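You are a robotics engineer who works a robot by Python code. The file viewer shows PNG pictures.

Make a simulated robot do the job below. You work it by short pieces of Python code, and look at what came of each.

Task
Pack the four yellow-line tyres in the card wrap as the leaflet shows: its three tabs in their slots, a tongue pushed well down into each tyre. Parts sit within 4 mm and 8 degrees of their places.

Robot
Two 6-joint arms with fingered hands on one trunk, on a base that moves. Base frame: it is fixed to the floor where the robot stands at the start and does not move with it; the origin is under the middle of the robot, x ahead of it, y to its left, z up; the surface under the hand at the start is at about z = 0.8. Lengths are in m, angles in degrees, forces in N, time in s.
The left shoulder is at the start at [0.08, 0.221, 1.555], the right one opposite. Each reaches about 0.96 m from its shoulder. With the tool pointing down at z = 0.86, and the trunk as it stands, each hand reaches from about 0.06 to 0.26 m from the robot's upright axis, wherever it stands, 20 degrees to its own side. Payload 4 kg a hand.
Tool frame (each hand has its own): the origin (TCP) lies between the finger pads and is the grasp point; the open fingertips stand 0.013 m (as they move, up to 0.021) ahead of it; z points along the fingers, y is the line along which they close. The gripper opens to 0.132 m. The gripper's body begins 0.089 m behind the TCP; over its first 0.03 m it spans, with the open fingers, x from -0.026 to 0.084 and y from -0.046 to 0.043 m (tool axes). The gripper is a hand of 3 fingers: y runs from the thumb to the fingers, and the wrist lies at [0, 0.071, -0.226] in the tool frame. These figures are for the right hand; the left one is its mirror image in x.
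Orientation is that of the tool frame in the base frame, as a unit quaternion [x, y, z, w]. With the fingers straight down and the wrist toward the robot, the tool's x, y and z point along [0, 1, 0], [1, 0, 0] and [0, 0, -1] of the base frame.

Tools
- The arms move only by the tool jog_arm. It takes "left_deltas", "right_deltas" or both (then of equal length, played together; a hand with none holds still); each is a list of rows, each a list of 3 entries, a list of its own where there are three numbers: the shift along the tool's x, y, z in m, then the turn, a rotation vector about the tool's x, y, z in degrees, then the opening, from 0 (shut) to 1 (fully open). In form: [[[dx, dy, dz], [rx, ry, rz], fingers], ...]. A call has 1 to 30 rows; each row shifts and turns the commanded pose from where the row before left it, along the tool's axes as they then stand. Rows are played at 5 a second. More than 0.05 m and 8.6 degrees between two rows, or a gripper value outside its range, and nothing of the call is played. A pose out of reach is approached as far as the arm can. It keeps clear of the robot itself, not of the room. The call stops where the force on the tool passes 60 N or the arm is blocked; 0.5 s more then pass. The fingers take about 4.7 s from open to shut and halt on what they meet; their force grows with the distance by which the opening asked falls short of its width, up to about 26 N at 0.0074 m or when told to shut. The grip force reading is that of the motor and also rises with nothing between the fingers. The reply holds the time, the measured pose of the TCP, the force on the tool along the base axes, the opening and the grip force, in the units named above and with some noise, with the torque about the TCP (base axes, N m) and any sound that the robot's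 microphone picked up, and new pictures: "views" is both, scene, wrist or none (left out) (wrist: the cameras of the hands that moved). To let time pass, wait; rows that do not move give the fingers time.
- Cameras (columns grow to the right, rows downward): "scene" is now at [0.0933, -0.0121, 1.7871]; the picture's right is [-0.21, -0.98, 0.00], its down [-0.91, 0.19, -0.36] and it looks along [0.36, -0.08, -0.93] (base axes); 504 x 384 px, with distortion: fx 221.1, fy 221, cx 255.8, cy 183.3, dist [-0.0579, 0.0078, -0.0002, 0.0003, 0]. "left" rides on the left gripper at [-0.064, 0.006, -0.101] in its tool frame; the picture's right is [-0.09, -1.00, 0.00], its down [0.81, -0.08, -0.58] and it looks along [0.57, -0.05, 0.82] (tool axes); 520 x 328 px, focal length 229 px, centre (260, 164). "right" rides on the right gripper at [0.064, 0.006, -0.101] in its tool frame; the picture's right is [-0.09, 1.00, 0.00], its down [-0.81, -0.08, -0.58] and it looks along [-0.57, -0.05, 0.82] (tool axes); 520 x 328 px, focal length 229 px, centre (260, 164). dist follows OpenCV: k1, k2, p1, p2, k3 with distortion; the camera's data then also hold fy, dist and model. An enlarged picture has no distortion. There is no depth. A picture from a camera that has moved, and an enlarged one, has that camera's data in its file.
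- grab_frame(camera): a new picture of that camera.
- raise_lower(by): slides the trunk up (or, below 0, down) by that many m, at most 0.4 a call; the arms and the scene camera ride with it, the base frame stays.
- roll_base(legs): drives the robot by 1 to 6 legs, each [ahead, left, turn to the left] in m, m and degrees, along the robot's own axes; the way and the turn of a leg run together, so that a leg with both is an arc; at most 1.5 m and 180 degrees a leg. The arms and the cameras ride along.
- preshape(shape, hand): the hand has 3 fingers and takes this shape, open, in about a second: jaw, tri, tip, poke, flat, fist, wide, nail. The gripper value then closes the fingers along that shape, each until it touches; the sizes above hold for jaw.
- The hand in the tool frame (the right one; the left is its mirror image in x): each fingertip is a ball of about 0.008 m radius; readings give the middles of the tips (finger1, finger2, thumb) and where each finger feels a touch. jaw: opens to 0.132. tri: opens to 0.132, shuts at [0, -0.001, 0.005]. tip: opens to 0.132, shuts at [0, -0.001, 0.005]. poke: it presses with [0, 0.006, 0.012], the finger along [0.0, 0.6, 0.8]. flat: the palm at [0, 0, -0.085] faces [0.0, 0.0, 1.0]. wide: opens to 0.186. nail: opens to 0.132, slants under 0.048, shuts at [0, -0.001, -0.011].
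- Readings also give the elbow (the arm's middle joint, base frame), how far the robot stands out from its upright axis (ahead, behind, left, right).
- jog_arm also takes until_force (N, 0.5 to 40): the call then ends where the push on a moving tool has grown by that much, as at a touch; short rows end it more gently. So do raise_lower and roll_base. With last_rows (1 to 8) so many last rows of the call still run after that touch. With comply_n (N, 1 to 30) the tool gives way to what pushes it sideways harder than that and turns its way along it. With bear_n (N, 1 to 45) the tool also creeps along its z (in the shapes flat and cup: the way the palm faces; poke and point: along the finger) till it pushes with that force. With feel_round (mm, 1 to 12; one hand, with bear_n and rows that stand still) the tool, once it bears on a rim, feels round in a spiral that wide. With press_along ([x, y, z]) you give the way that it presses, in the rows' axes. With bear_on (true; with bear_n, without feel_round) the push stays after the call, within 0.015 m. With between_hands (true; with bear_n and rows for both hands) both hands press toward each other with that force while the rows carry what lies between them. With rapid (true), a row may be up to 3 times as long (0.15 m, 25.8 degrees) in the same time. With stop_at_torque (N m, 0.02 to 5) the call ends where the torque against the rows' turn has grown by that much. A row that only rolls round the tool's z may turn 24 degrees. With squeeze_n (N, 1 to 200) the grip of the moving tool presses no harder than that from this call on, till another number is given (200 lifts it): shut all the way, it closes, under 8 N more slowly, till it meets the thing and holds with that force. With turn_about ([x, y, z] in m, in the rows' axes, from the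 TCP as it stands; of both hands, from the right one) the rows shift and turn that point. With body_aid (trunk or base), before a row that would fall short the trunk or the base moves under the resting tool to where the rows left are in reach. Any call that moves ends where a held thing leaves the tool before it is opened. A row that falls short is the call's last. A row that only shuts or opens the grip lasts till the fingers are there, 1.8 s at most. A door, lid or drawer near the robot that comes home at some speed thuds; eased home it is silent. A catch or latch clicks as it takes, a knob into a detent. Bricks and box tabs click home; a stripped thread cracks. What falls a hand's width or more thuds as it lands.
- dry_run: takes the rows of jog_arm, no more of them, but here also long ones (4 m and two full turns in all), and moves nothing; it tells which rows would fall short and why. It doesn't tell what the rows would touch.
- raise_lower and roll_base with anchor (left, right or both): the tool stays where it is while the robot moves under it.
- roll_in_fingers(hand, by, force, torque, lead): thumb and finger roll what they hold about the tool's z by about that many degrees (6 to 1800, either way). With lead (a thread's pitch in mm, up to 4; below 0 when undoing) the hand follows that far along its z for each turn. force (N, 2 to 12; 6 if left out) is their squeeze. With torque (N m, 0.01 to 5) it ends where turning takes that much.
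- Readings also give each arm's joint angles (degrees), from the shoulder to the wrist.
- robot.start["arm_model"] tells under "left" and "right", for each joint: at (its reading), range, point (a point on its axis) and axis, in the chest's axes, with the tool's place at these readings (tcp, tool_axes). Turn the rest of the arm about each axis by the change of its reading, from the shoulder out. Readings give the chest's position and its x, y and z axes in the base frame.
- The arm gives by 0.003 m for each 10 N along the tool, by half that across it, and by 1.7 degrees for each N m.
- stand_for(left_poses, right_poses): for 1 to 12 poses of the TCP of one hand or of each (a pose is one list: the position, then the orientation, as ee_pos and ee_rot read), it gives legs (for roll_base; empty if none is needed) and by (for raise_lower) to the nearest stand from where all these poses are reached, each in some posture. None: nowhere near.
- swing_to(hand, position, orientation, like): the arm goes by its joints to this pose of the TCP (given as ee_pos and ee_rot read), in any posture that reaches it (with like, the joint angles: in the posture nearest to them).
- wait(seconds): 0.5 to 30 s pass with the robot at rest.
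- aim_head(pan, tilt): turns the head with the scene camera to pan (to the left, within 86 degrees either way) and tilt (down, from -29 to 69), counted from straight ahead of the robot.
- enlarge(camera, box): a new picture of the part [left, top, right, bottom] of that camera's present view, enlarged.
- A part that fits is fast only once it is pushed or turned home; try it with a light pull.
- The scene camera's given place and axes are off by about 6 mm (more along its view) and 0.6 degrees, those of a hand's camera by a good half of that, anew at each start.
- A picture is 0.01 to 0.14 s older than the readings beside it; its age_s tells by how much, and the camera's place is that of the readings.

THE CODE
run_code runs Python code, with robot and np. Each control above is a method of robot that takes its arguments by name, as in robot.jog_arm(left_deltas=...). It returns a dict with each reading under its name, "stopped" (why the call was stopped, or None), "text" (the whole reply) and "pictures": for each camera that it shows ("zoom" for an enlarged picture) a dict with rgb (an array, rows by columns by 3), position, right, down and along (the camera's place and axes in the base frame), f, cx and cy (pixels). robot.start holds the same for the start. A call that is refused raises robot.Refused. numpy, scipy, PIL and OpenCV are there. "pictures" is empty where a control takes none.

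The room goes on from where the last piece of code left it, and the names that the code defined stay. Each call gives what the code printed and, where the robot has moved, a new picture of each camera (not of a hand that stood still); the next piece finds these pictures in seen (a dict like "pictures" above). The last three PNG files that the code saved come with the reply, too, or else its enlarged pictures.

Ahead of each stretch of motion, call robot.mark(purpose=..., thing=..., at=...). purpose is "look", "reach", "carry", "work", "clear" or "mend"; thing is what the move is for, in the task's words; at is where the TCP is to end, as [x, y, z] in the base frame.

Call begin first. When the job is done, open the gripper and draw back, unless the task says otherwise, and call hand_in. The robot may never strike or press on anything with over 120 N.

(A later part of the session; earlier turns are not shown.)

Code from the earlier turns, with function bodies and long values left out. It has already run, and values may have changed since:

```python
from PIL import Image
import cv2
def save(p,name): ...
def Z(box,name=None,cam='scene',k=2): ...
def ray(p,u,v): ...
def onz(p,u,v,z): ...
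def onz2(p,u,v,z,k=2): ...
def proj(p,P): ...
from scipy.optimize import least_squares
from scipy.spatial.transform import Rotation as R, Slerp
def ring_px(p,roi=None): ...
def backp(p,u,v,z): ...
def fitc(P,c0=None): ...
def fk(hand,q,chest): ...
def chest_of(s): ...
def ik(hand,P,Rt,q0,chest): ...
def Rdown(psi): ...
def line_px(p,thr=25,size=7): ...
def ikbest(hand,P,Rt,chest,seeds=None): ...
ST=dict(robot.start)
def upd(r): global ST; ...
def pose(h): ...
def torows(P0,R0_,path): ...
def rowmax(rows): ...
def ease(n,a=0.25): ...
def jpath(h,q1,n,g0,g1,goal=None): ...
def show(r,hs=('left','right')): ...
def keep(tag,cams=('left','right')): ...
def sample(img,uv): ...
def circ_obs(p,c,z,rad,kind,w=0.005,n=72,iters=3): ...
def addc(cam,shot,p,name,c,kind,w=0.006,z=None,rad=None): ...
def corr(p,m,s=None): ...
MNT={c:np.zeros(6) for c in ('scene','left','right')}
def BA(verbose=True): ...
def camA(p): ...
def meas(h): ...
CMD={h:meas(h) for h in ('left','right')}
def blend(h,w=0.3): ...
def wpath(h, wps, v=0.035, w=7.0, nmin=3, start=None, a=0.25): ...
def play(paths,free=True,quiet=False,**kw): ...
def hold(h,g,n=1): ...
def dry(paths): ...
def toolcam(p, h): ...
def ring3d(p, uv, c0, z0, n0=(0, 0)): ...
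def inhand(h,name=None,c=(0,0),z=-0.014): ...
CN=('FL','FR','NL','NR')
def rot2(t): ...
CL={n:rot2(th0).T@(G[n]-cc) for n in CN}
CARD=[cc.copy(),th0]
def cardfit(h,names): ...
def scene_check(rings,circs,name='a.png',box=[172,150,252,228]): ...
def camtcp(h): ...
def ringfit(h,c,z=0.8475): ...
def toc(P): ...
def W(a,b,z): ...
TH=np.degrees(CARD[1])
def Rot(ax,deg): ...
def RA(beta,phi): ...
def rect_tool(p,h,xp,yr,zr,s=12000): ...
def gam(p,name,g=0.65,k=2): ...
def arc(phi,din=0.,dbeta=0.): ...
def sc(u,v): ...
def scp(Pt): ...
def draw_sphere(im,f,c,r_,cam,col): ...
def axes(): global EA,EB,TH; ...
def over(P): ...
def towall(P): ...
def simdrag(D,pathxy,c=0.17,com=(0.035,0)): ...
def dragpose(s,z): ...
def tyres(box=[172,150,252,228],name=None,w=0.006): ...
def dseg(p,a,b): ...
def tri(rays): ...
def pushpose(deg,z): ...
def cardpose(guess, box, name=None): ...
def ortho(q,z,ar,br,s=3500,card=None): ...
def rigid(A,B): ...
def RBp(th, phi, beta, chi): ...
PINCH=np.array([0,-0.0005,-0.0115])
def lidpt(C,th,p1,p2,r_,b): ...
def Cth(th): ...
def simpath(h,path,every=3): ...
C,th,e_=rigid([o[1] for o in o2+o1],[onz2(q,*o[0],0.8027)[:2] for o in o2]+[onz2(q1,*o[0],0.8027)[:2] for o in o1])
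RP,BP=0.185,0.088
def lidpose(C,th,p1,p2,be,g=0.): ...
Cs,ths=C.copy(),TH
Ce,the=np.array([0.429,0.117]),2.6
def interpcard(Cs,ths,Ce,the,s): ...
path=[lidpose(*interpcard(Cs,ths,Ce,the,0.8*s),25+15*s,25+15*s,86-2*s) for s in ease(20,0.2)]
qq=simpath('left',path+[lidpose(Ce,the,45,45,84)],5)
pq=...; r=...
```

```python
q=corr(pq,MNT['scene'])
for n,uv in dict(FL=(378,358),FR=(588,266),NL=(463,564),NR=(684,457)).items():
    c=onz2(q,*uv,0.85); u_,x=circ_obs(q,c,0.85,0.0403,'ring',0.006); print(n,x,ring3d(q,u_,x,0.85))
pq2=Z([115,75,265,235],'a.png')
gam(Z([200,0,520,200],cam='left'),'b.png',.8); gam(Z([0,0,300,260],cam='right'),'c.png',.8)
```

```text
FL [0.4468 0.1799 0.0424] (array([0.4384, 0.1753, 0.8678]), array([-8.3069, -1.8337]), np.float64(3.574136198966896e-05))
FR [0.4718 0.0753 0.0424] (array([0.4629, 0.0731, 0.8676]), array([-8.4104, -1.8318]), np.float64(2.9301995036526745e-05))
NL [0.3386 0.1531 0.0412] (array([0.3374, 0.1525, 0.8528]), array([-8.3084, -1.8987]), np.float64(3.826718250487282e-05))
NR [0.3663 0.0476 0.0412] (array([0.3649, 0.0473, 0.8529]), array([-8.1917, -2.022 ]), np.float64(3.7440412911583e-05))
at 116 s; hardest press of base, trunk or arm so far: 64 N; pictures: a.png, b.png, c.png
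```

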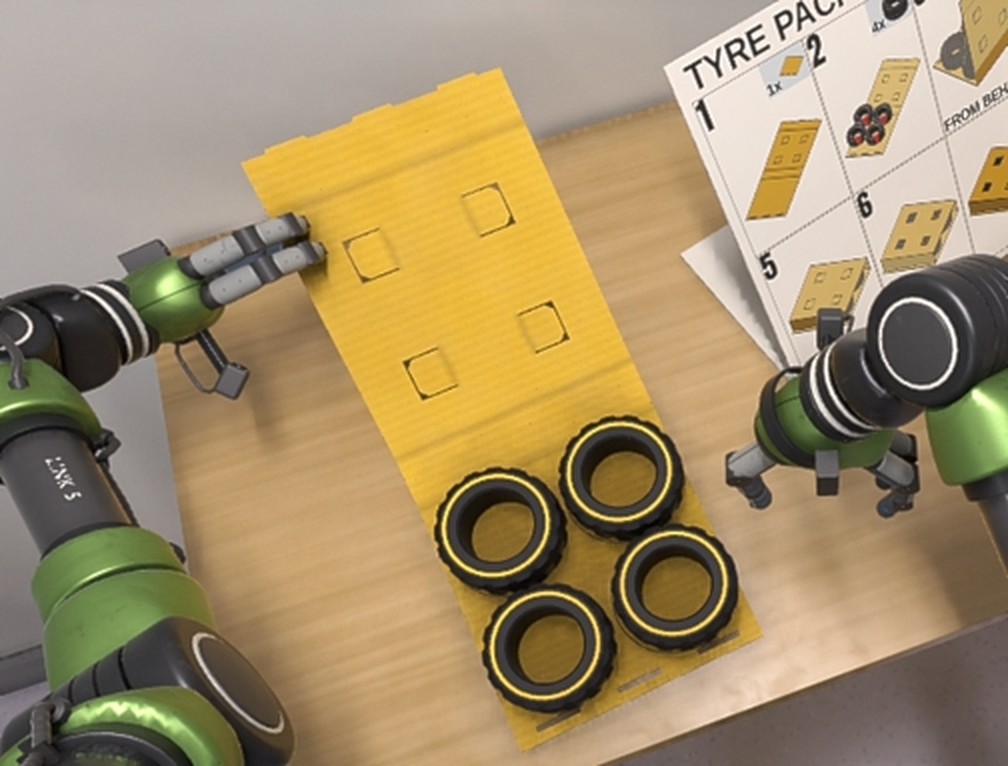

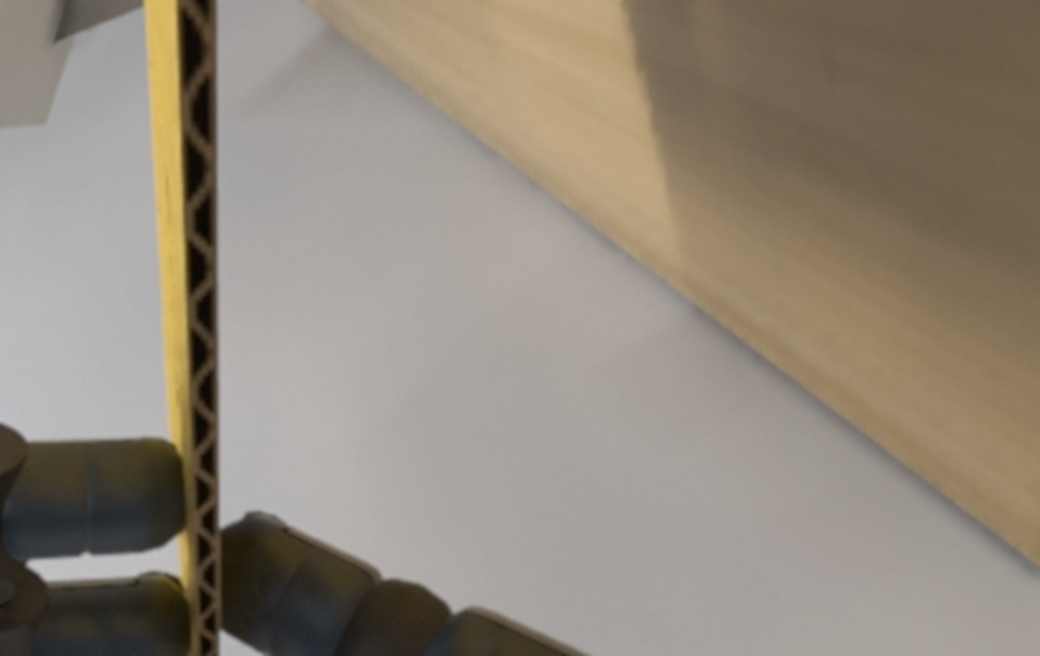

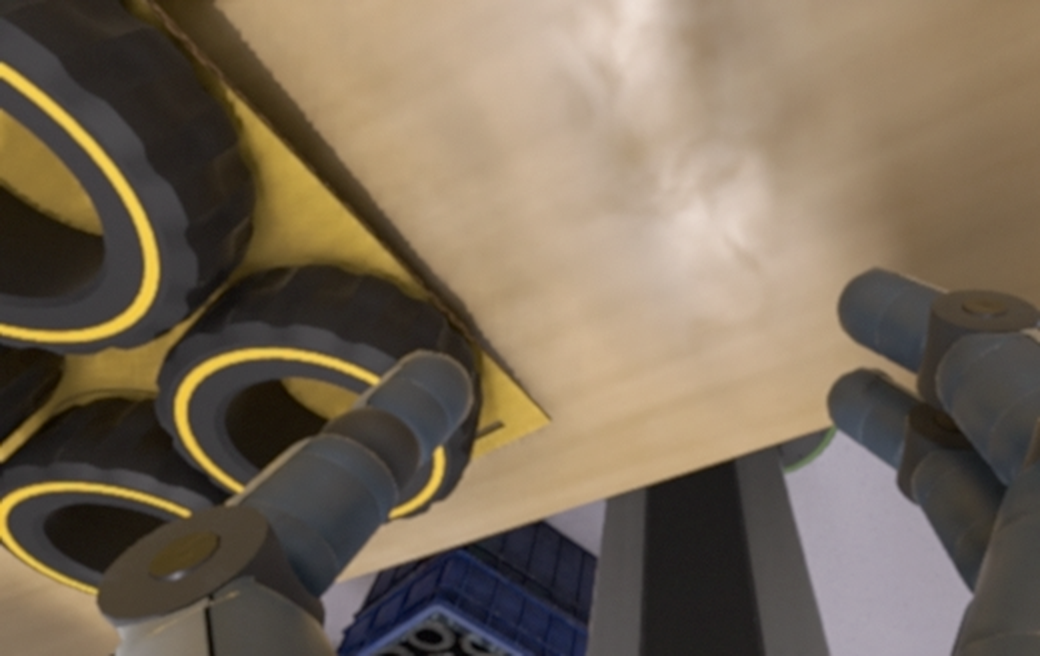

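```python
HA=[-0.1155,0.1028,0.1484,0.357]
def cardpt(x,a,b,n=0.00125):
    # x: Cx,Cy,heading,p0..p3 (absolute panel angles); n: along the inner normal
    u=HA[0];z=0.80145
    for i in range(4):
        an=np.radians(x[3+i]); hi=HA[i+1] if i<3 else 9
        L=min(a,hi)-HA[i]; u+=L*np.cos(an); z+=L*np.sin(an)
        if a<=hi: break
    u-=n*np.sin(an); z+=n*np.cos(an)
    return np.r_[np.array(x[:2])+rot2(np.radians(x[2]))@[u,b],z]
def fitcard(obs,x0,fix=()):
    x0=np.array(x0,float); fr=[i for i in range(7) if i not in fix]
    def full(y): x=x0.copy(); x[fr]=y; return x
    def f(y):
        x=full(y); res=[]
        for q_,uv,ab in obs:
            P=cardpt(x,*ab); res.append((proj(q_,P)-(np.array(uv)/2-.25))*np.linalg.norm(P-q_['position'])/q_['f']*1000)
        return np.r_[np.concatenate(res),(x[3:]-x0[3:])*0.005]
    s=least_squares(f,x0[fr],x_scale=np.array([.001,.001,1,1,1,1,1])[fr]); x=full(s.x); print('fit',x,'max res mm',np.abs(s.fun).max().round(2)); return x
def drawcard(q_,x,name,n=0.00125):
    im=np.array(Image.fromarray(q_['rgb']).resize((q_['rgb'].shape[1]*2,q_['rgb'].shape[0]*2),Image.LANCZOS))
    def pl(ps): cv2.polylines(im,[np.round((np.array([proj(q_,cardpt(x,*p,n)) for p in ps])*2+.5)*8).astype(np.int32)],True,(255,0,0),1,cv2.LINE_AA,3)
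    E=HA+[0.402]
    for i in range(4): pl([(E[i],.1058),(E[i+1],.1058),(E[i+1],-.1058),(E[i],-.1058)])
    for a in (0.1859,0.2877):
        for s in (1,-1): pl([(a,.035*s),(a+.034,.035*s),(a+.034,.0654*s),(a,.0654*s)])
    for b in (-.07,0,.07): pl([(-.1025,b-.0183),(-.1025,b+.0183),(-.1067,b+.0183),(-.1067,b-.0183)])
    Image.fromarray(im).save(name)
q2=corr(pq2,MNT['scene'])
obs=[(q,(423,746),(-0.1155,.1058)),(q,(836,546),(-0.1155,-.1058)),(q,(586,638),(-.1025,.0183)),(q,(657,603),(-.1025,-.0183)),(q,(218,77),(0.2199,.0654)),(q,(252,143),(0.1859,.0654)),(q,(503,38),(0.1859,-.0654)),(q,(210,251),(0.1484,.1058)),(q,(611,75),(0.1484,-.1058)),(q,(249,334),(0.1028,.1058)),
(q2,(242,163),(0.402,.1058)),(q2,(500,68),(0.402,-.1058)),(q2,(342,241),(0.3218,.0654)),(q2,(496,181),(0.3218,-.0654)),(q2,(361,282),(0.2877,.0654)),(q2,(516,222),(0.2877,-.0654))]
X=fitcard(obs,[0.41,0.115,13,8.4,25,35,35]); drawcard(q2,X,'a.png')
def pinch_on_card(x):
    Pp=CMD['left'][0]+CMD['left'][1]@PINCH
    s=least_squares(lambda y:cardpt(x,*y)-Pp,[0.33,0.088,0]); return s.x
print('pinch',pinch_on_card(X))
for n,c in dict(FL=[0.4384,0.1753,0.8678],FR=[0.4629,0.0731,0.8676],NL=[0.3374,0.1525,0.8528],NR=[0.3649,0.0473,0.8529]).items():
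    s=least_squares(lambda y:cardpt(X,*y)-c,[*CL[n],0.043]); print(n,s.x[:2]-CL[n],s.x[2])
```

```text
fit [ 0.4081  0.1169 13.8501  7.9263 24.8769 34.4525 23.6679] max res mm 1.53
pinch [ 0.3349  0.0898 -0.0078]
FL [-0.     -0.0027] 0.04380723963497494
FR [-0.0007 -0.0036] 0.04370254524090936
NL [-0.0026 -0.0006] 0.04322597162440923
NR [-0.0011 -0.0052] 0.043115775730603934
at 116 s; hardest press of base, trunk or arm so far: 64 N; pictures: a.png
```

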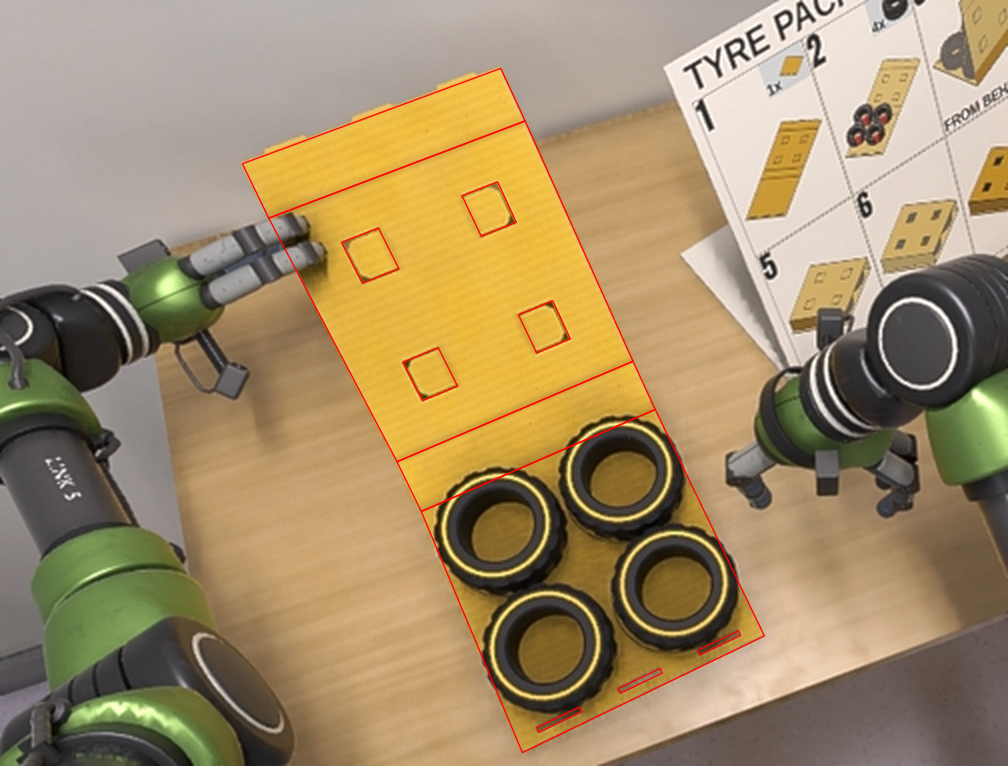

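```python
CARD[:]=[X[:2].copy(),np.radians(X[2])]; axes(); C=CARD[0]
RP=0.186;BP=0.0898
Pn,Rn=CMD['left']; print(Pn+Rn@PINCH,toc(Pn+Rn@PINCH))
def lidpose(p1,p2,be,g=0.,chi=2.5):
    Rt=RBp(TH,p2,be,chi); return lidpt(CARD[0],TH,p1,p2,RP,BP)-Rt@PINCH,Rt,g
print(np.degrees(R.from_matrix(Rn.T@lidpose(40,40,84)[1]).as_rotvec()))
for p1,p2,be in ((11,17,78),(12,18,76)):
    path=wpath('left',[lidpose(p1,p2,be)],v=0.014,w=4); _=simpath('left',path,20)
ch=chest_of(ST)
for n in CN:
    for psi in (-31,-121): q_,e_=ik('right',W(*CL[n],0.834),Rdown(psi),ST['right_joint angles'],ch); print(n,psi,np.round(q_),round(e_,1),fk('right',q_,ch)[2][3])
```

```text
[0.6782 0.276  0.9498] [0.3003 0.0898]
[ 1.6083 -0.616   0.162 ]
0 [0.682 0.265 0.947] [  27.   27.   58. -122.   70.   49.] 0.0 dq 1 wrist [0.563 0.461 1.011] elbow [0.26  0.311 1.077]
8 [0.706 0.271 0.863] [  24.   46.   18. -133.   63.   54.] 0.0 dq 5 wrist [0.612 0.46  0.974] elbow [0.348 0.342 1.161]
0 [0.682 0.265 0.947] [  27.   27.   59. -122.   70.   50.] 0.0 dq 1 wrist [0.562 0.461 1.011] elbow [0.26  0.31  1.077]
8 [0.705 0.271 0.866] [  24.   39.   32. -137.   66.   60.] 0.0 dq 2 wrist [0.608 0.455 0.983] elbow [0.323 0.328 1.129]
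FL -31 [ -41.   30.    0.   62.   39. -103.   77.] 0.0 [ 0.245  -0.0792  1.0886]
FL -121 [-46.  15.   0.  85.  10. -60. 165.] 0.0 [ 0.1696 -0.1276  1.0418]
FR -31 [ -30.   23.    0.   73.   38. -112.   71.] 0.0 [ 0.2334 -0.1311  1.0639]
FR -121 [-34.   7.   0.  94.  17. -65. 153.] 0.0 [ 0.1496 -0.1736  1.0283]
NL -31 [ -46.   14.    0.   85.   41. -105.   86.] 0.0 [ 0.1682 -0.1284  1.0413]
NL -121 [-53.   2.   0. 101.   6. -63. 172.] 4.9 [ 0.1082 -0.182   1.0216]
NR -31 [ -34.    7.    0.   94.   40. -115.   78.] 0.0 [ 0.148  -0.1744  1.0279]
NR -121 [-40.  -7.   0. 110.  13. -65. 160.] 0.0 [ 0.073  -0.2261  1.0184]
at 116 s; hardest press of base, trunk or arm so far: 64 N; pictures: none, as the robot has not moved
```

```python
path=wpath('left',[lidpose(10,16,74)],v=0.013,w=4); path+=[path[-1]]*2
robot.mark(purpose='mend',thing="lower the card wrap's lid so that its base lies flat",at=path[-1][0].tolist())
r=play({'left':path}); print(r['left_ft_torque'])
def basefit(box=[160,150,250,235],name=None,q_=None):
    # refine the base's pose from its outline and slots
    q_=corr(Z(box),MNT['scene']) if q_ is None else q_
    rgb=q_['rgb'].astype(float); sat=1-rgb[...,2]/np.maximum(rgb[...,0],1); val=rgb[...,0]
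    segs=[((-0.1155,b),(-1,0)) for b in np.arange(-.1,.101,.005)]+[((a,s*0.1058),(0,s)) for a in np.arange(-.11,.1,.005) for s in (1,-1)]
    for it,w in enumerate((0.008,0.003,0.002)):
        A=[];Bv=[]
        for p,n in segs:
            t=np.linspace(-w,w,41); ab=np.array(p)+t[:,None]*np.array(n); uv=proj(q_,np.c_[CARD[0]+ab@rot2(CARD[1]).T,np.full(41,0.8027)])
            y=sample(rgb[...,0]-rgb[...,2],uv); s=sample(sat,uv); v=sample(val,uv)
            if np.isnan(s).any() or s[0]<0.62 or s[-1]>s[0]-0.15 or v[-1]<60 or v[0]<60: continue
            th=(y[0]+y[-1])/2; i=np.argmax(y<th)
            if i==0: continue
            d=t[i-1]+(t[i]-t[i-1])*(y[i-1]-th)/(y[i-1]-y[i]); A.append([n[0],n[1],-p[1]*n[0]+p[0]*n[1]]);Bv.append(d)
        A=np.array(A);Bv=np.array(Bv); s=least_squares(lambda x:A@x-Bv,[0,0,0],loss='cauchy',f_scale=0.0005,x_scale=[.001,.001,.01])
        CARD[:]=[CARD[0]+rot2(CARD[1])@s.x[:2],CARD[1]+s.x[2]]
    axes(); print('base',CARD[0],round(TH,2),'n',(A[:,0]!=0).sum(),(A[:,1]>0).sum(),(A[:,1]<0).sum(),'res',np.median(np.abs(s.fun)).round(5))
    if name:
        im,f=ortho(q_,0.8027,(-0.13,0.13),(-0.13,0.13))
        for n in CN: cv2.circle(im,f(*CL[n]),int(0.0484*3500),(255,0,0),1)
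        cv2.rectangle(im,f(-0.1155,0.1058),f(0.1028,-0.1058),(255,0,0),1)
        for b in (-0.07,0,0.07): cv2.rectangle(im,f(-0.1025,b+0.0183),f(-0.1067,b-0.0183),(255,0,0),1)
        Image.fromarray(im).save(name)
    return q_
def offs(q_,names=CN,w=0.008):
    out={}
    for n in names:
        uv,x=circ_obs(q_,W(*CL[n],0),0.8444,0.0403,'ring',w)
        if uv is None: print(n,None); continue
        o=ring3d(q_,uv,x,0.8444); out[n]=toc(x)-CL[n]; print(n,len(uv),'off mm',np.round(out[n]*1000,1),'z',o[0][2].round(4),'tilt',np.round(o[1],1))
    return out
q=basefit(name='a.png'); OF=offs(q)
```

```text
t 118.2 stopped None
left [0.7072 0.2726 0.8599] y [-0.1885 -0.3285  0.9255] z [ 0.3405 -0.9058 -0.2522] F [-0.1, -0.5, -0.5] gap 0.0012 grip 6.8 q [23.6, 41.1, 0.0, 28.0, -138.8, 64.5, 60.8]
left_mean force [-0.06, -0.49, -1.03]
left_touch [[-0.0113, 0.0021, -0.0034], [0.0121, 0.0012, -0.0053], [0.0001, -0.0027, -0.0138]]
right_mean force [0.09, 0.31, 0.17]
left joints allow a turn about the tool's z of [70.0, 0.0]
hardest press of base, trunk or arm so far 64 N
stops so far 1
[-0.1, -0.03, -0.02]
base [0.4085 0.1174] 13.89 n 41 27 18 res 6e-05
FL 72 off mm [ 0.  -3.3] z 0.8441 tilt [-0.1  0.1]
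FR 72 off mm [-0.7 -4.2] z 0.8442 tilt [-0. -0.]
NL 72 off mm [-2.5 -1.1] z 0.844 tilt [-0.2  0.1]
NR 72 off mm [-1.  -5.7] z 0.8441 tilt [-0.1  0.1]
at 118 s; hardest press of base, trunk or arm so far: 64 N; pictures: scene, left, a.png
```

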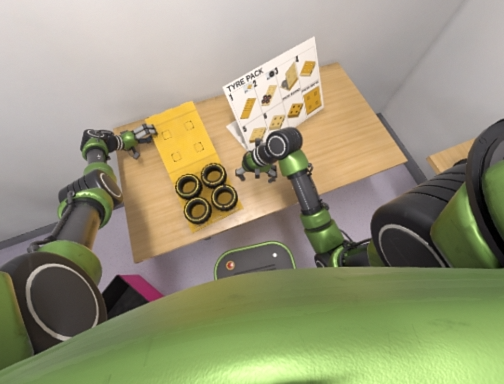

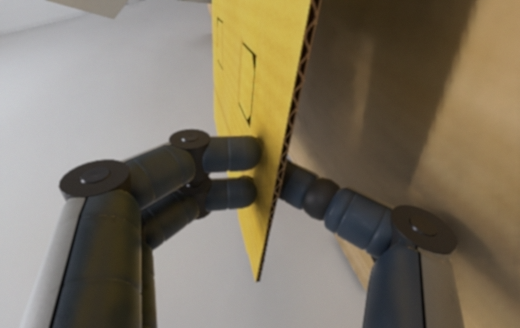

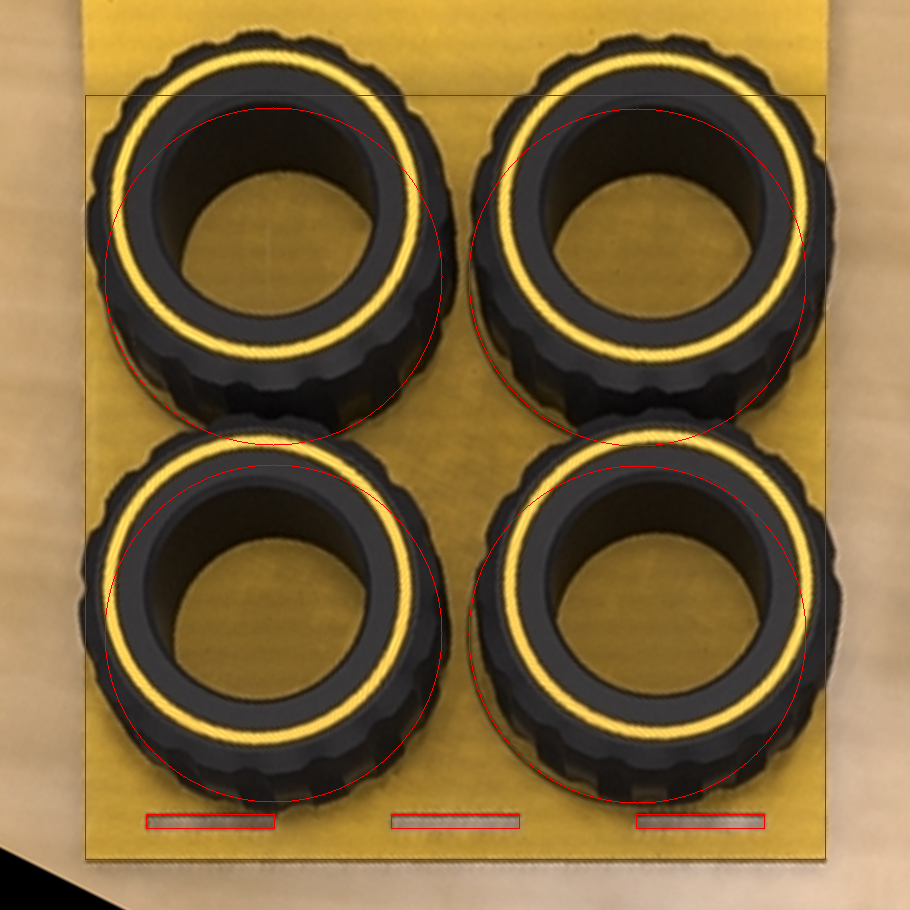

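```python
CMD['right']=meas('right')
def goto_tyre(n,psi,first=False):
    P,Rt=CMD['right']; T=W(*(CL[n]+OF[n]),0.832)
    robot.mark(purpose='mend',thing='yellow-line tyre that crept off its circle',at=T.tolist())
    if first: wps=[(T+[0,-0.012,0.058],Rdown(psi-4),0.85),(T+[0,0,0.032],Rdown(psi),0.85),(T,None,0.85)]
    else: wps=[(P+[0,0,0.034],None,None),((P+T)/2+[0,0,0.052],None,None),(T+[0,0,0.034],Rdown(psi),0.85),(T,None,0.85)]
    r=play({'right':wpath('right',wps,v=0.022,a=0.28)})
    o=inhand('right'); 
    if r['stopped'] is not None or o is None or np.linalg.norm(o[0][:2])>0.0035: return None
    r=play({'right':hold('right',0.6,2)},squeeze_n=8,quiet=True); o2=inhand('right')
    est=OF[n]+rot2(CARD[1]).T@(CMD['right'][1]@(o2[0]-o[0]))[:2]; print('by hand cam',est*1000,r['right_finger_gap'],r['right_mean force'])
    return est
est=goto_tyre('NR',-40,True)
q=basefit(name='a.png'); o_=offs(q)
```

```text
t 121.8 stopped None
right [0.372  0.0507 0.8328] y [ 0.7649 -0.6441 -0.001 ] z [ 0.001   0.0027 -1.    ] F [0.2, 0.1, 0.6] gap 0.1127 grip 0.0 q [-33.4, 4.5, 0.0, 97.3, 40.8, -109.4, 84.7]
left_touch [[-0.0119, 0.0021, -0.0036], [0.0118, 0.0017, -0.0048], [0.0008, -0.0025, -0.014]]
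right joints allow a turn about the tool's z of [90.0, -10.0]
hardest press of base, trunk or arm so far 64 N
stops so far 1
right ring in tool (array([-0.0008,  0.0016, -0.0118]), array([-0.1902,  0.1132]), np.float64(2.4274786675389332e-05)) 72
right ring in tool (array([-0.0007,  0.0013, -0.012 ]), array([-0.294 ,  0.1616]), np.float64(2.3953126632193808e-05)) 72
by hand cam [-1.1305 -5.3708] 0.0945 [0.09, 0.0, -0.14]
base [0.4087 0.1177] 13.9 n 41 27 8 res 4e-05
FL 72 off mm [ 0.1 -3.4] z 0.8443 tilt [-0.1  0.1]
FR 19 off mm [-1.1 -5. ] z 0.8213 tilt [-3.3  2.2]
NL 72 off mm [-2.5 -1.2] z 0.8441 tilt [-0.2  0.1]
NR 34 off mm [-1.2 -5.6] z 0.8421 tilt [-0.4  0.6]
at 123 s; hardest press of base, trunk or arm so far: 64 N; pictures: scene, right, a.png
```

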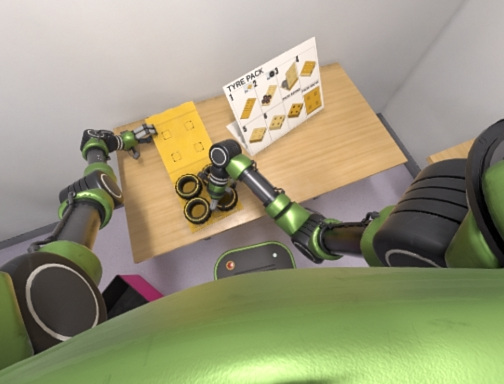

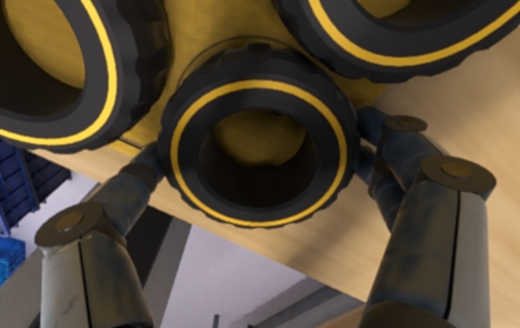

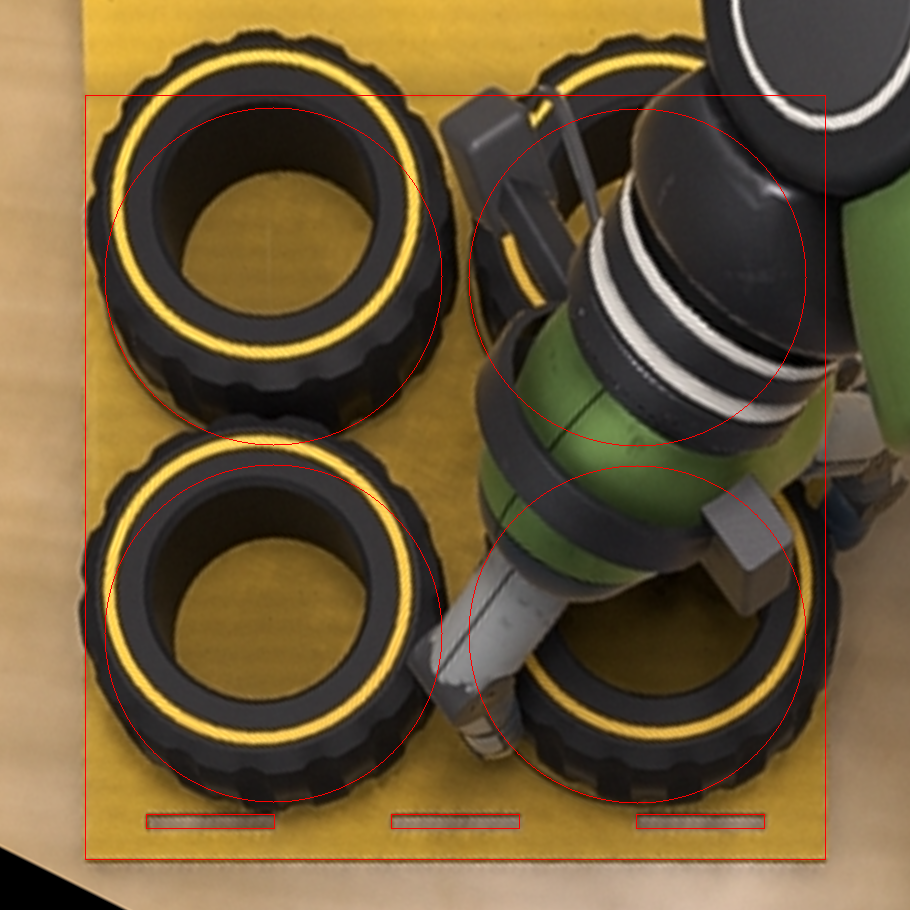

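```python
def shift_tyre(n,off):
    P,Rt=CMD['right']; d=np.r_[rot2(CARD[1])@(-np.array(off)),0]
    robot.mark(purpose='mend',thing='yellow-line tyre back onto its circle',at=(P+d).tolist())
    r=play({'right':[(P+d*0.15+[0,0,0.001],Rt,0.6),(P+d*0.8+[0,0,0.001],Rt,0.6),(P+d,Rt,0.6)]},quiet=True)
    q_=basefit(); o=offs(q_); return r,o
r,o_=shift_tyre('NR',(-0.0011,-0.0054))
if r['stopped'] is None and np.linalg.norm(o_['NR'])<0.0013:
    play({'right':hold('right',0.83)},quiet=True)
    est=goto_tyre('NL',-31); q=basefit(name='a.png'); o_=offs(q)
```

```text
base [0.4086 0.1176] 13.89 n 41 27 10 res 6e-05
FL 72 off mm [ 0.1 -3.4] z 0.8443 tilt [-0.2  0.1]
FR 16 off mm [-1.6 -4.7] z 0.8099 tilt [-2.3  8.2]
NL 72 off mm [-2.5 -1.2] z 0.8439 tilt [-0.2  0.1]
NR 37 off mm [-0.8 -1.7] z 0.8432 tilt [-0.2  0.3]
at 124 s; hardest press of base, trunk or arm so far: 64 N; pictures: scene, right, 309_zoom.png
```

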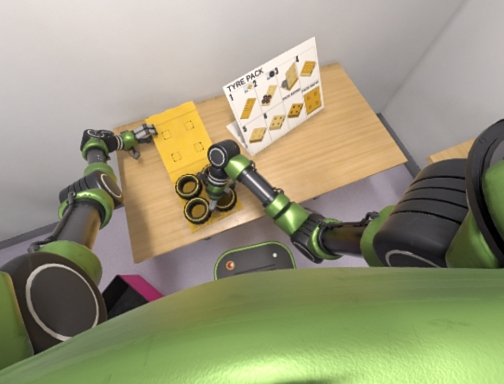

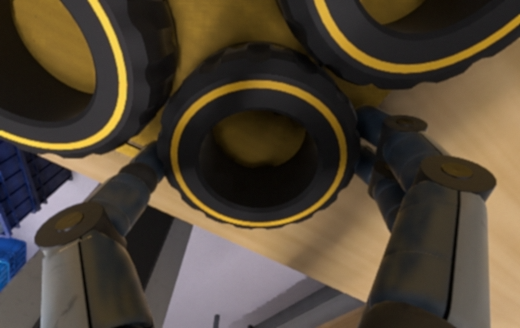

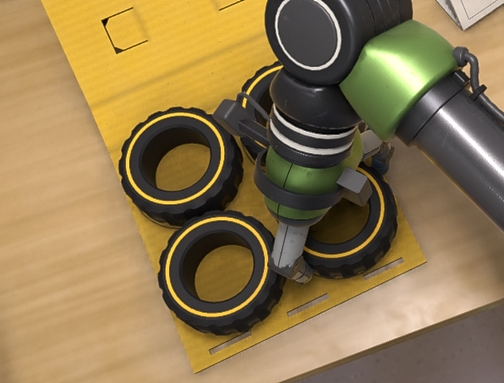

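```python
P,Rt=CMD['right']; d=np.r_[rot2(CARD[1])@[0.0007,0.0014],0]
r=play({'right':[(P+d,Rt,0.6)]},quiet=True); o_=offs(basefit(),('NR',))
if r['stopped'] is None and np.linalg.norm(o_['NR'])<0.0015:
    play({'right':hold('right',0.83)},quiet=True)
    est=goto_tyre('NL',-31); q=basefit(name='a.png'); o_=offs(q)
```

```text
base [0.4086 0.1178] 13.86 n 41 26 13 res 7e-05
NR 38 off mm [-0.   0.2] z 0.8436 tilt [-0.4 -0.1]
t 128.6 stopped None
right [0.3455 0.155  0.8326] y [ 0.8588 -0.5124  0.001 ] z [ 0.0017  0.001  -1.    ] F [0.0, -0.4, -0.4] gap 0.1121 grip 0.0 q [-46.5, 13.5, 0.0, 85.7, 40.3, -105.1, 85.9]
left_touch [[-0.0111, 0.0015, -0.0038], [0.012, 0.0035, -0.0039], [-0.0006, -0.003, -0.014]]
right joints allow a turn about the tool's z of [80.0, -10.0]
hardest press of base, trunk or arm so far 64 N
stops so far 1
right ring in tool (array([-0.0009,  0.0001, -0.0127]), array([-0.1222, -0.0151]), np.float64(2.4278099607820903e-05)) 72
right ring in tool (array([-0.0006,  0.001 , -0.0133]), array([-0.06  , -0.1583]), np.float64(2.4072040476202908e-05)) 72
by hand cam [-1.6183 -1.5245] 0.0934 [-0.03, 0.0, 0.34]
base [0.4087 0.1176] 13.76 n 36 4 5 res 5e-05
FL None
FR 25 off mm [-0.9 -3.8] z 0.8508 tilt [0.7 0.4]
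NL 40 off mm [-1.6 -1.6] z 0.8443 tilt [-0.1 -0.1]
NR 29 off mm [0.1 0.2] z 0.8457 tilt [0.2 0.1]
at 130 s; hardest press of base, trunk or arm so far: 64 N; pictures: scene, right, a.png
```

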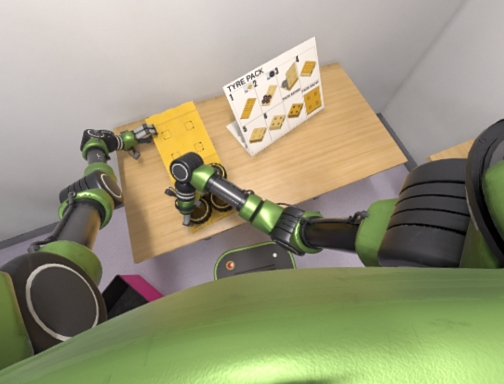

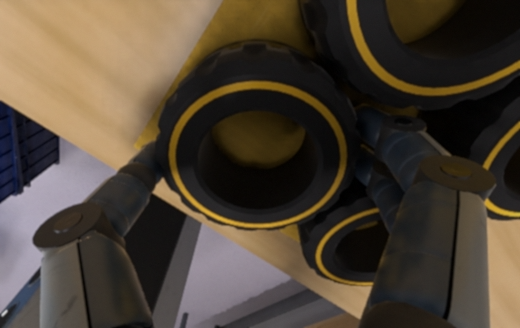

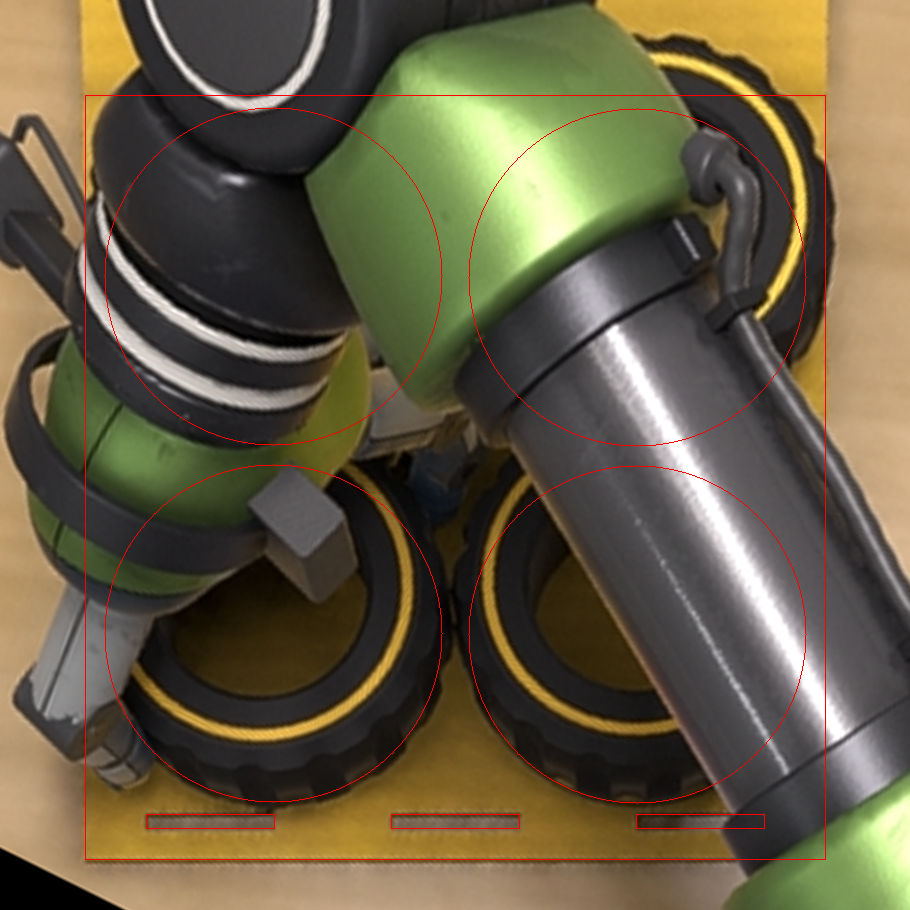

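```python
def shift_tyre(n,off):
    P,Rt=CMD['right']; d=np.r_[rot2(CARD[1])@(-np.array(off)),0]
    robot.mark(purpose='mend',thing='yellow-line tyre back onto its circle',at=(P+d).tolist())
    r=play({'right':[(P+d*0.5+[0,0,0.0004],Rt,0.6),(P+d+[0,0,0.0004],Rt,0.6)]},quiet=True)
    q_=basefit(); o=offs(q_); return r,o
r,o_=shift_tyre('NL',(-0.0019,-0.0016))
if r['stopped'] is None and np.linalg.norm(o_['NL'])<0.0015:
    play({'right':hold('right',0.83)},quiet=True)
    est=goto_tyre('FL',-31); q=basefit(name='a.png'); o_=offs(q)
```

```text
base [0.4087 0.1176] 13.74 n 36 4 5 res 5e-05
FL None
FR 27 off mm [-0.7 -4.1] z 0.8581 tilt [0.9 0.9]
NL 40 off mm [-0.1 -0.4] z 0.8445 tilt [-0.1 -0.1]
NR 29 off mm [0.1 0.1] z 0.8446 tilt [-0.1 -0. ]
t 134.9 stopped None
right [0.4475 0.178  0.8317] y [ 0.8593 -0.5115  0.0017] z [ 0.001  -0.0017 -1.    ] F [-0.6, -0.2, 0.2] gap 0.1115 grip 0.0 q [-40.5, 29.1, 0.0, 62.3, 38.6, -103.0, 76.2]
left_touch [[-0.012, 0.0036, -0.0036], [0.0109, 0.0026, -0.0039], [-0.0005, -0.0034, -0.0138]]
right joints allow a turn about the tool's z of [90.0, -30.0]
hardest press of base, trunk or arm so far 64 N
stops so far 1
right ring in tool (array([-0.0009, -0.0001, -0.0133]), array([0.1387, 0.061 ]), np.float64(2.3142390414012378e-05)) 72
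right ring in tool (array([-0.0013,  0.0016, -0.014 ]), array([ 0.237, -0.177]), np.float64(2.1859193459957776e-05)) 72
by hand cam [ 0.9392 -4.7102] 0.0941 [0.01, 0.02, 0.23]
base [0.4086 0.1179] 13.83 n 41 18 4 res 4e-05
FL 41 off mm [ 1.5 -4.9] z 0.8445 tilt [ 0.1 -0. ]
FR 28 off mm [-0.7 -4.8] z 0.8457 tilt [ 0.3 -0.5]
NL 72 off mm [ 0.1 -0.6] z 0.8451 tilt [-0.  -0.3]
NR 48 off mm [ 0.1 -0.3] z 0.8446 tilt [-0.  -0.3]
at 136 s; hardest press of base, trunk or arm so far: 64 N; pictures: scene, right, a.png
```

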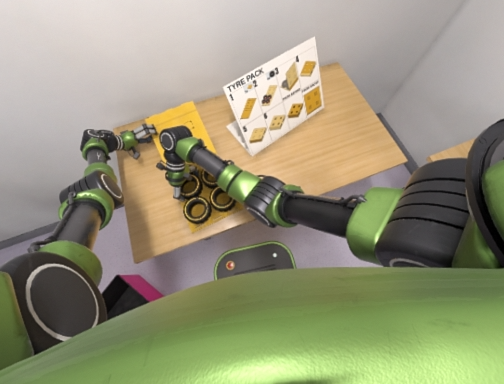

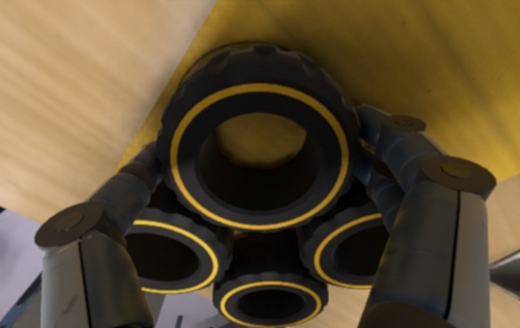

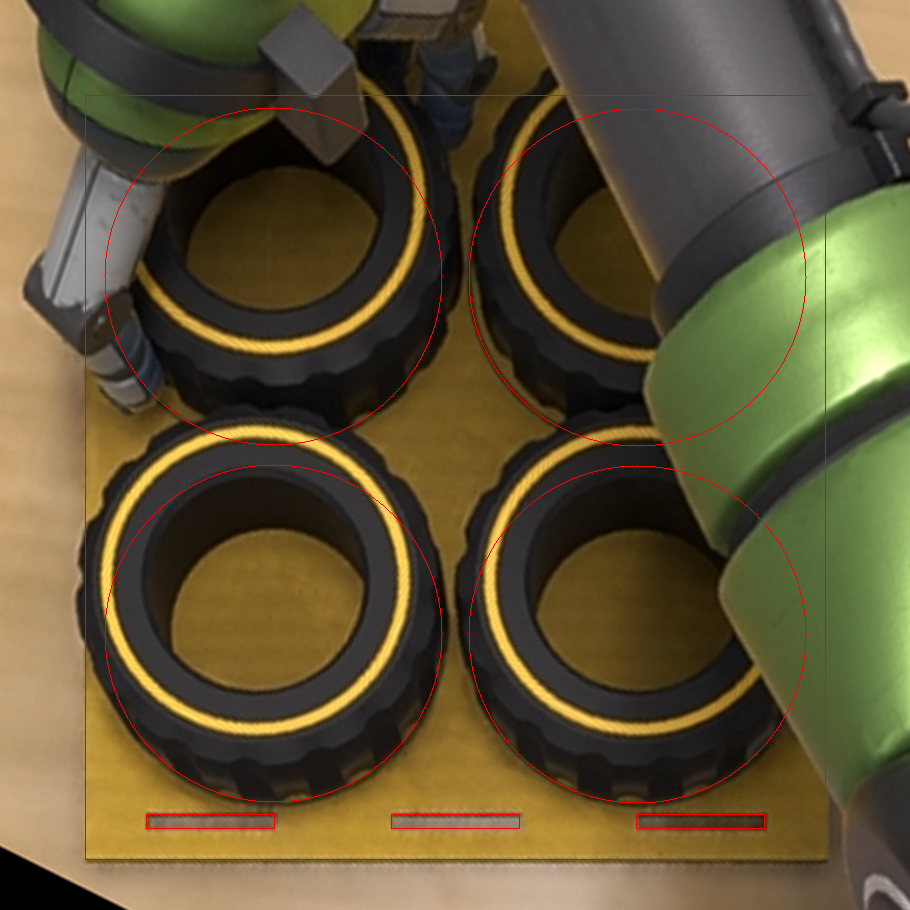

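```python
r,o_=shift_tyre('FL',(0.0011,-0.0051))
if r['stopped'] is None and np.linalg.norm(o_['FL'])<0.0015:
    play({'right':hold('right',0.83)},quiet=True)
    est=goto_tyre('FR',-40); q=basefit(name='a.png'); o_=offs(q)
```

```text
base [0.4085 0.1181] 13.81 n 41 16 3 res 4e-05
FL 41 off mm [0.5 0.1] z 0.8446 tilt [-0.1 -0.1]
FR 25 off mm [-0.6 -4.8] z 0.8359 tilt [-0.3 -1.2]
NL 72 off mm [ 0.1 -0.6] z 0.845 tilt [-0.  -0.3]
NR 46 off mm [ 0.1 -0.3] z 0.8444 tilt [-0.  -0.2]
t 141.0 stopped None
right [0.4699 0.0768 0.833 ] y [ 0.7655 -0.6434 -0.0017] z [-0.0036 -0.0017 -1.    ] F [0.6, 1.2, 0.1] gap 0.1119 grip 0.1 q [-29.7, 19.9, 0.0, 76.6, 39.3, -108.1, 78.3]
left_touch [[-0.0107, 0.0028, -0.004], [0.0131, 0.0031, -0.0037], [0.0001, -0.0021, -0.0136]]
right joints allow a turn about the tool's z of [90.0, -10.0]
hardest press of base, trunk or arm so far 64 N
stops so far 1
right ring in tool (array([ 0.0007,  0.0011, -0.0127]), array([0.2286, 0.1789]), np.float64(2.7563914870733018e-05)) 72
right ring in tool (array([ 0.0008,  0.0006, -0.013 ]), array([0.2798, 0.1163]), np.float64(2.8790615020779276e-05)) 72
by hand cam [-0.9443 -3.7293] 0.0934 [-0.09, -0.1, -0.02]
base [0.4087 0.1173] 13.86 n 41 22 27 res 0.00012
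FL 72 off mm [0.4 0.8] z 0.8448 tilt [-0.2  0. ]
FR 36 off mm [-0.9 -3.3] z 0.8442 tilt [-0.3 -0.1]
NL 72 off mm [-0.  -0.1] z 0.8443 tilt [-0.3 -0. ]
NR 72 off mm [0.  0.3] z 0.8442 tilt [-0.2 -0.1]
at 142 s; hardest press of base, trunk or arm so far: 64 N; pictures: scene, right, a.png
```

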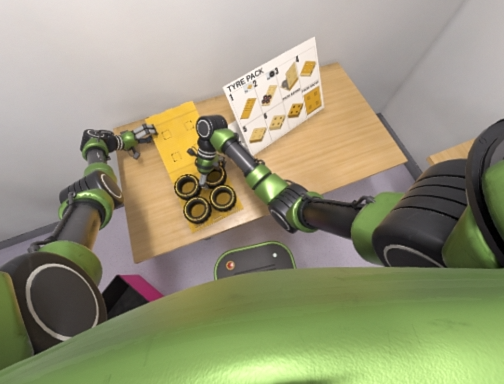

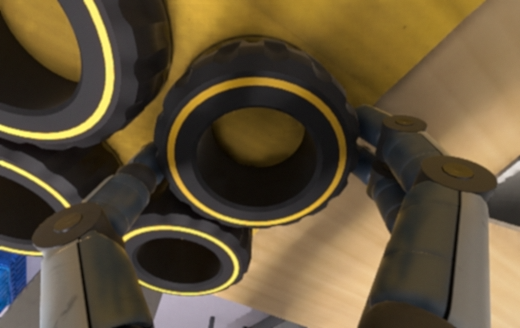

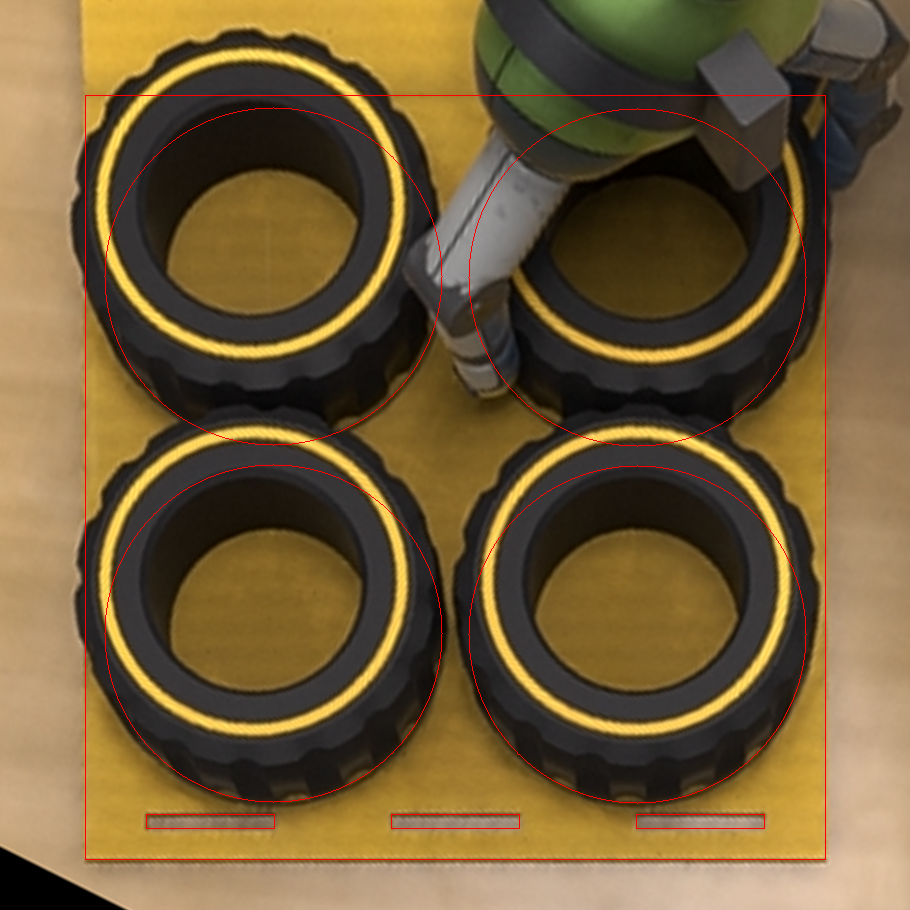

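```python
r,o_=shift_tyre('FR',(-0.0013,-0.0041))
if r['stopped'] is None and np.linalg.norm(o_['FR'])<0.0015:
    P,Rt=CMD['right']
    robot.mark(purpose='clear',thing='yellow-line tyre on the far right circle',at=W(0.015,-0.085,0.885).tolist())
    play({'right':hold('right',0.83)},quiet=True); P,Rt=CMD['right']
    r=play({'right':wpath('right',[(P+[0,0,0.036],None,None),(W(0.015,-0.085,0.885),Rdown(-62),None)],v=0.022)})
    robot.mark(purpose='reach',thing='base of the card wrap, to hold it down',at=W(0,-0.094,0.815).tolist())
    r=upd(robot.preshape(shape='poke',hand='right')); print(r['right_fingertips'],r['right_finger_gap'])
    q=basefit(); OF=offs(q)
    Z([195,140,275,215],'a.png'); gam(robot.grab_frame(camera='right')['pictures']['right'],'b.png',.8)
```

```text
base [0.4087 0.1175] 13.82 n 41 22 31 res 0.00011
FL 70 off mm [0.4 0.9] z 0.8444 tilt [-0.2 -0. ]
FR 36 off mm [1.1 1.3] z 0.843 tilt [-0.1  0.3]
NL 72 off mm [-0.  -0.1] z 0.8444 tilt [-0.2 -0.1]
NR 72 off mm [0.1 0.3] z 0.8445 tilt [-0.1 -0.1]
at 143 s; hardest press of base, trunk or arm so far: 64 N; pictures: scene, right, 352_zoom.png
```

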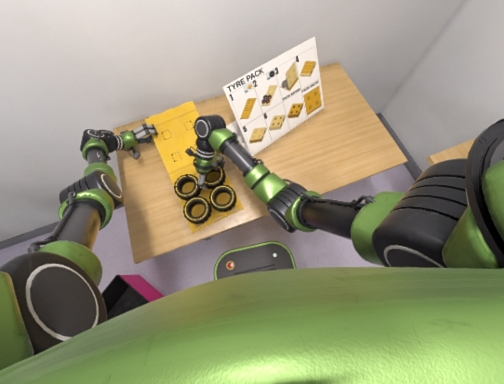

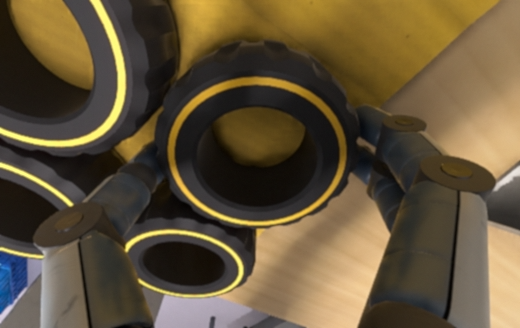

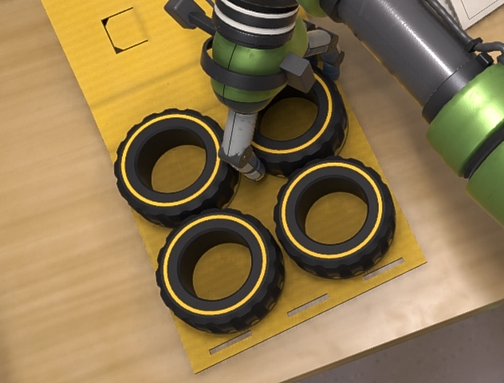

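```python
P,Rt=CMD['right']
robot.mark(purpose='clear',thing='yellow-line tyre on the far right circle',at=W(0.015,-0.085,0.885).tolist())
play({'right':hold('right',0.83)},quiet=True); P,Rt=CMD['right']
r=play({'right':wpath('right',[(P+[0,0,0.036],None,None),(W(0.015,-0.085,0.885),Rdown(-62),None)],v=0.022)})
robot.mark(purpose='reach',thing='base of the card wrap, to hold it down',at=W(0,-0.094,0.815).tolist())
r=upd(robot.preshape(shape='poke',hand='right')); print(r['right_fingertips'],r['right_finger_gap'])
q=basefit(); OF=offs(q)
Z([195,140,275,215],'a.png'); gam(robot.grab_frame(camera='right')['pictures']['right'],'b.png',.8)
```

```text
t 146.4 stopped None
right [0.4425 0.0383 0.8836] y [ 0.4659 -0.8849 -0.001 ] z [-0.0039 -0.001  -1.    ] F [0.0, -0.7, 0.1] gap 0.1091 grip 0.0 q [-26.6, 10.2, 0.0, 98.8, 41.8, -105.3, 101.6]
left_touch [[-0.0108, 0.0035, -0.0041], [0.0121, 0.0025, -0.0044], [-0.0001, -0.0031, -0.0139]]
right joints allow a turn about the tool's z of [70.0, -10.0]
hardest press of base, trunk or arm so far 64 N
stops so far 1
[[0.0118, 0.0129, -0.0204], [-0.0121, 0.013, -0.0203], [-0.0006, 0.0242, -0.0143]] 0.0004
base [0.4085 0.1176] 13.84 n 41 22 27 res 0.00011
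FL 72 off mm [0.3 0.8] z 0.8446 tilt [-0.  -0.1]
FR 45 off mm [0.7 1.6] z 0.8457 tilt [-0.1  0.2]
NL 72 off mm [ 0.  -0.1] z 0.8445 tilt [-0.1  0. ]
NR 72 off mm [0.1 0.3] z 0.8444 tilt [-0.1 -0. ]
at 148 s; hardest press of base, trunk or arm so far: 64 N; pictures: scene, right, a.png, b.png
```

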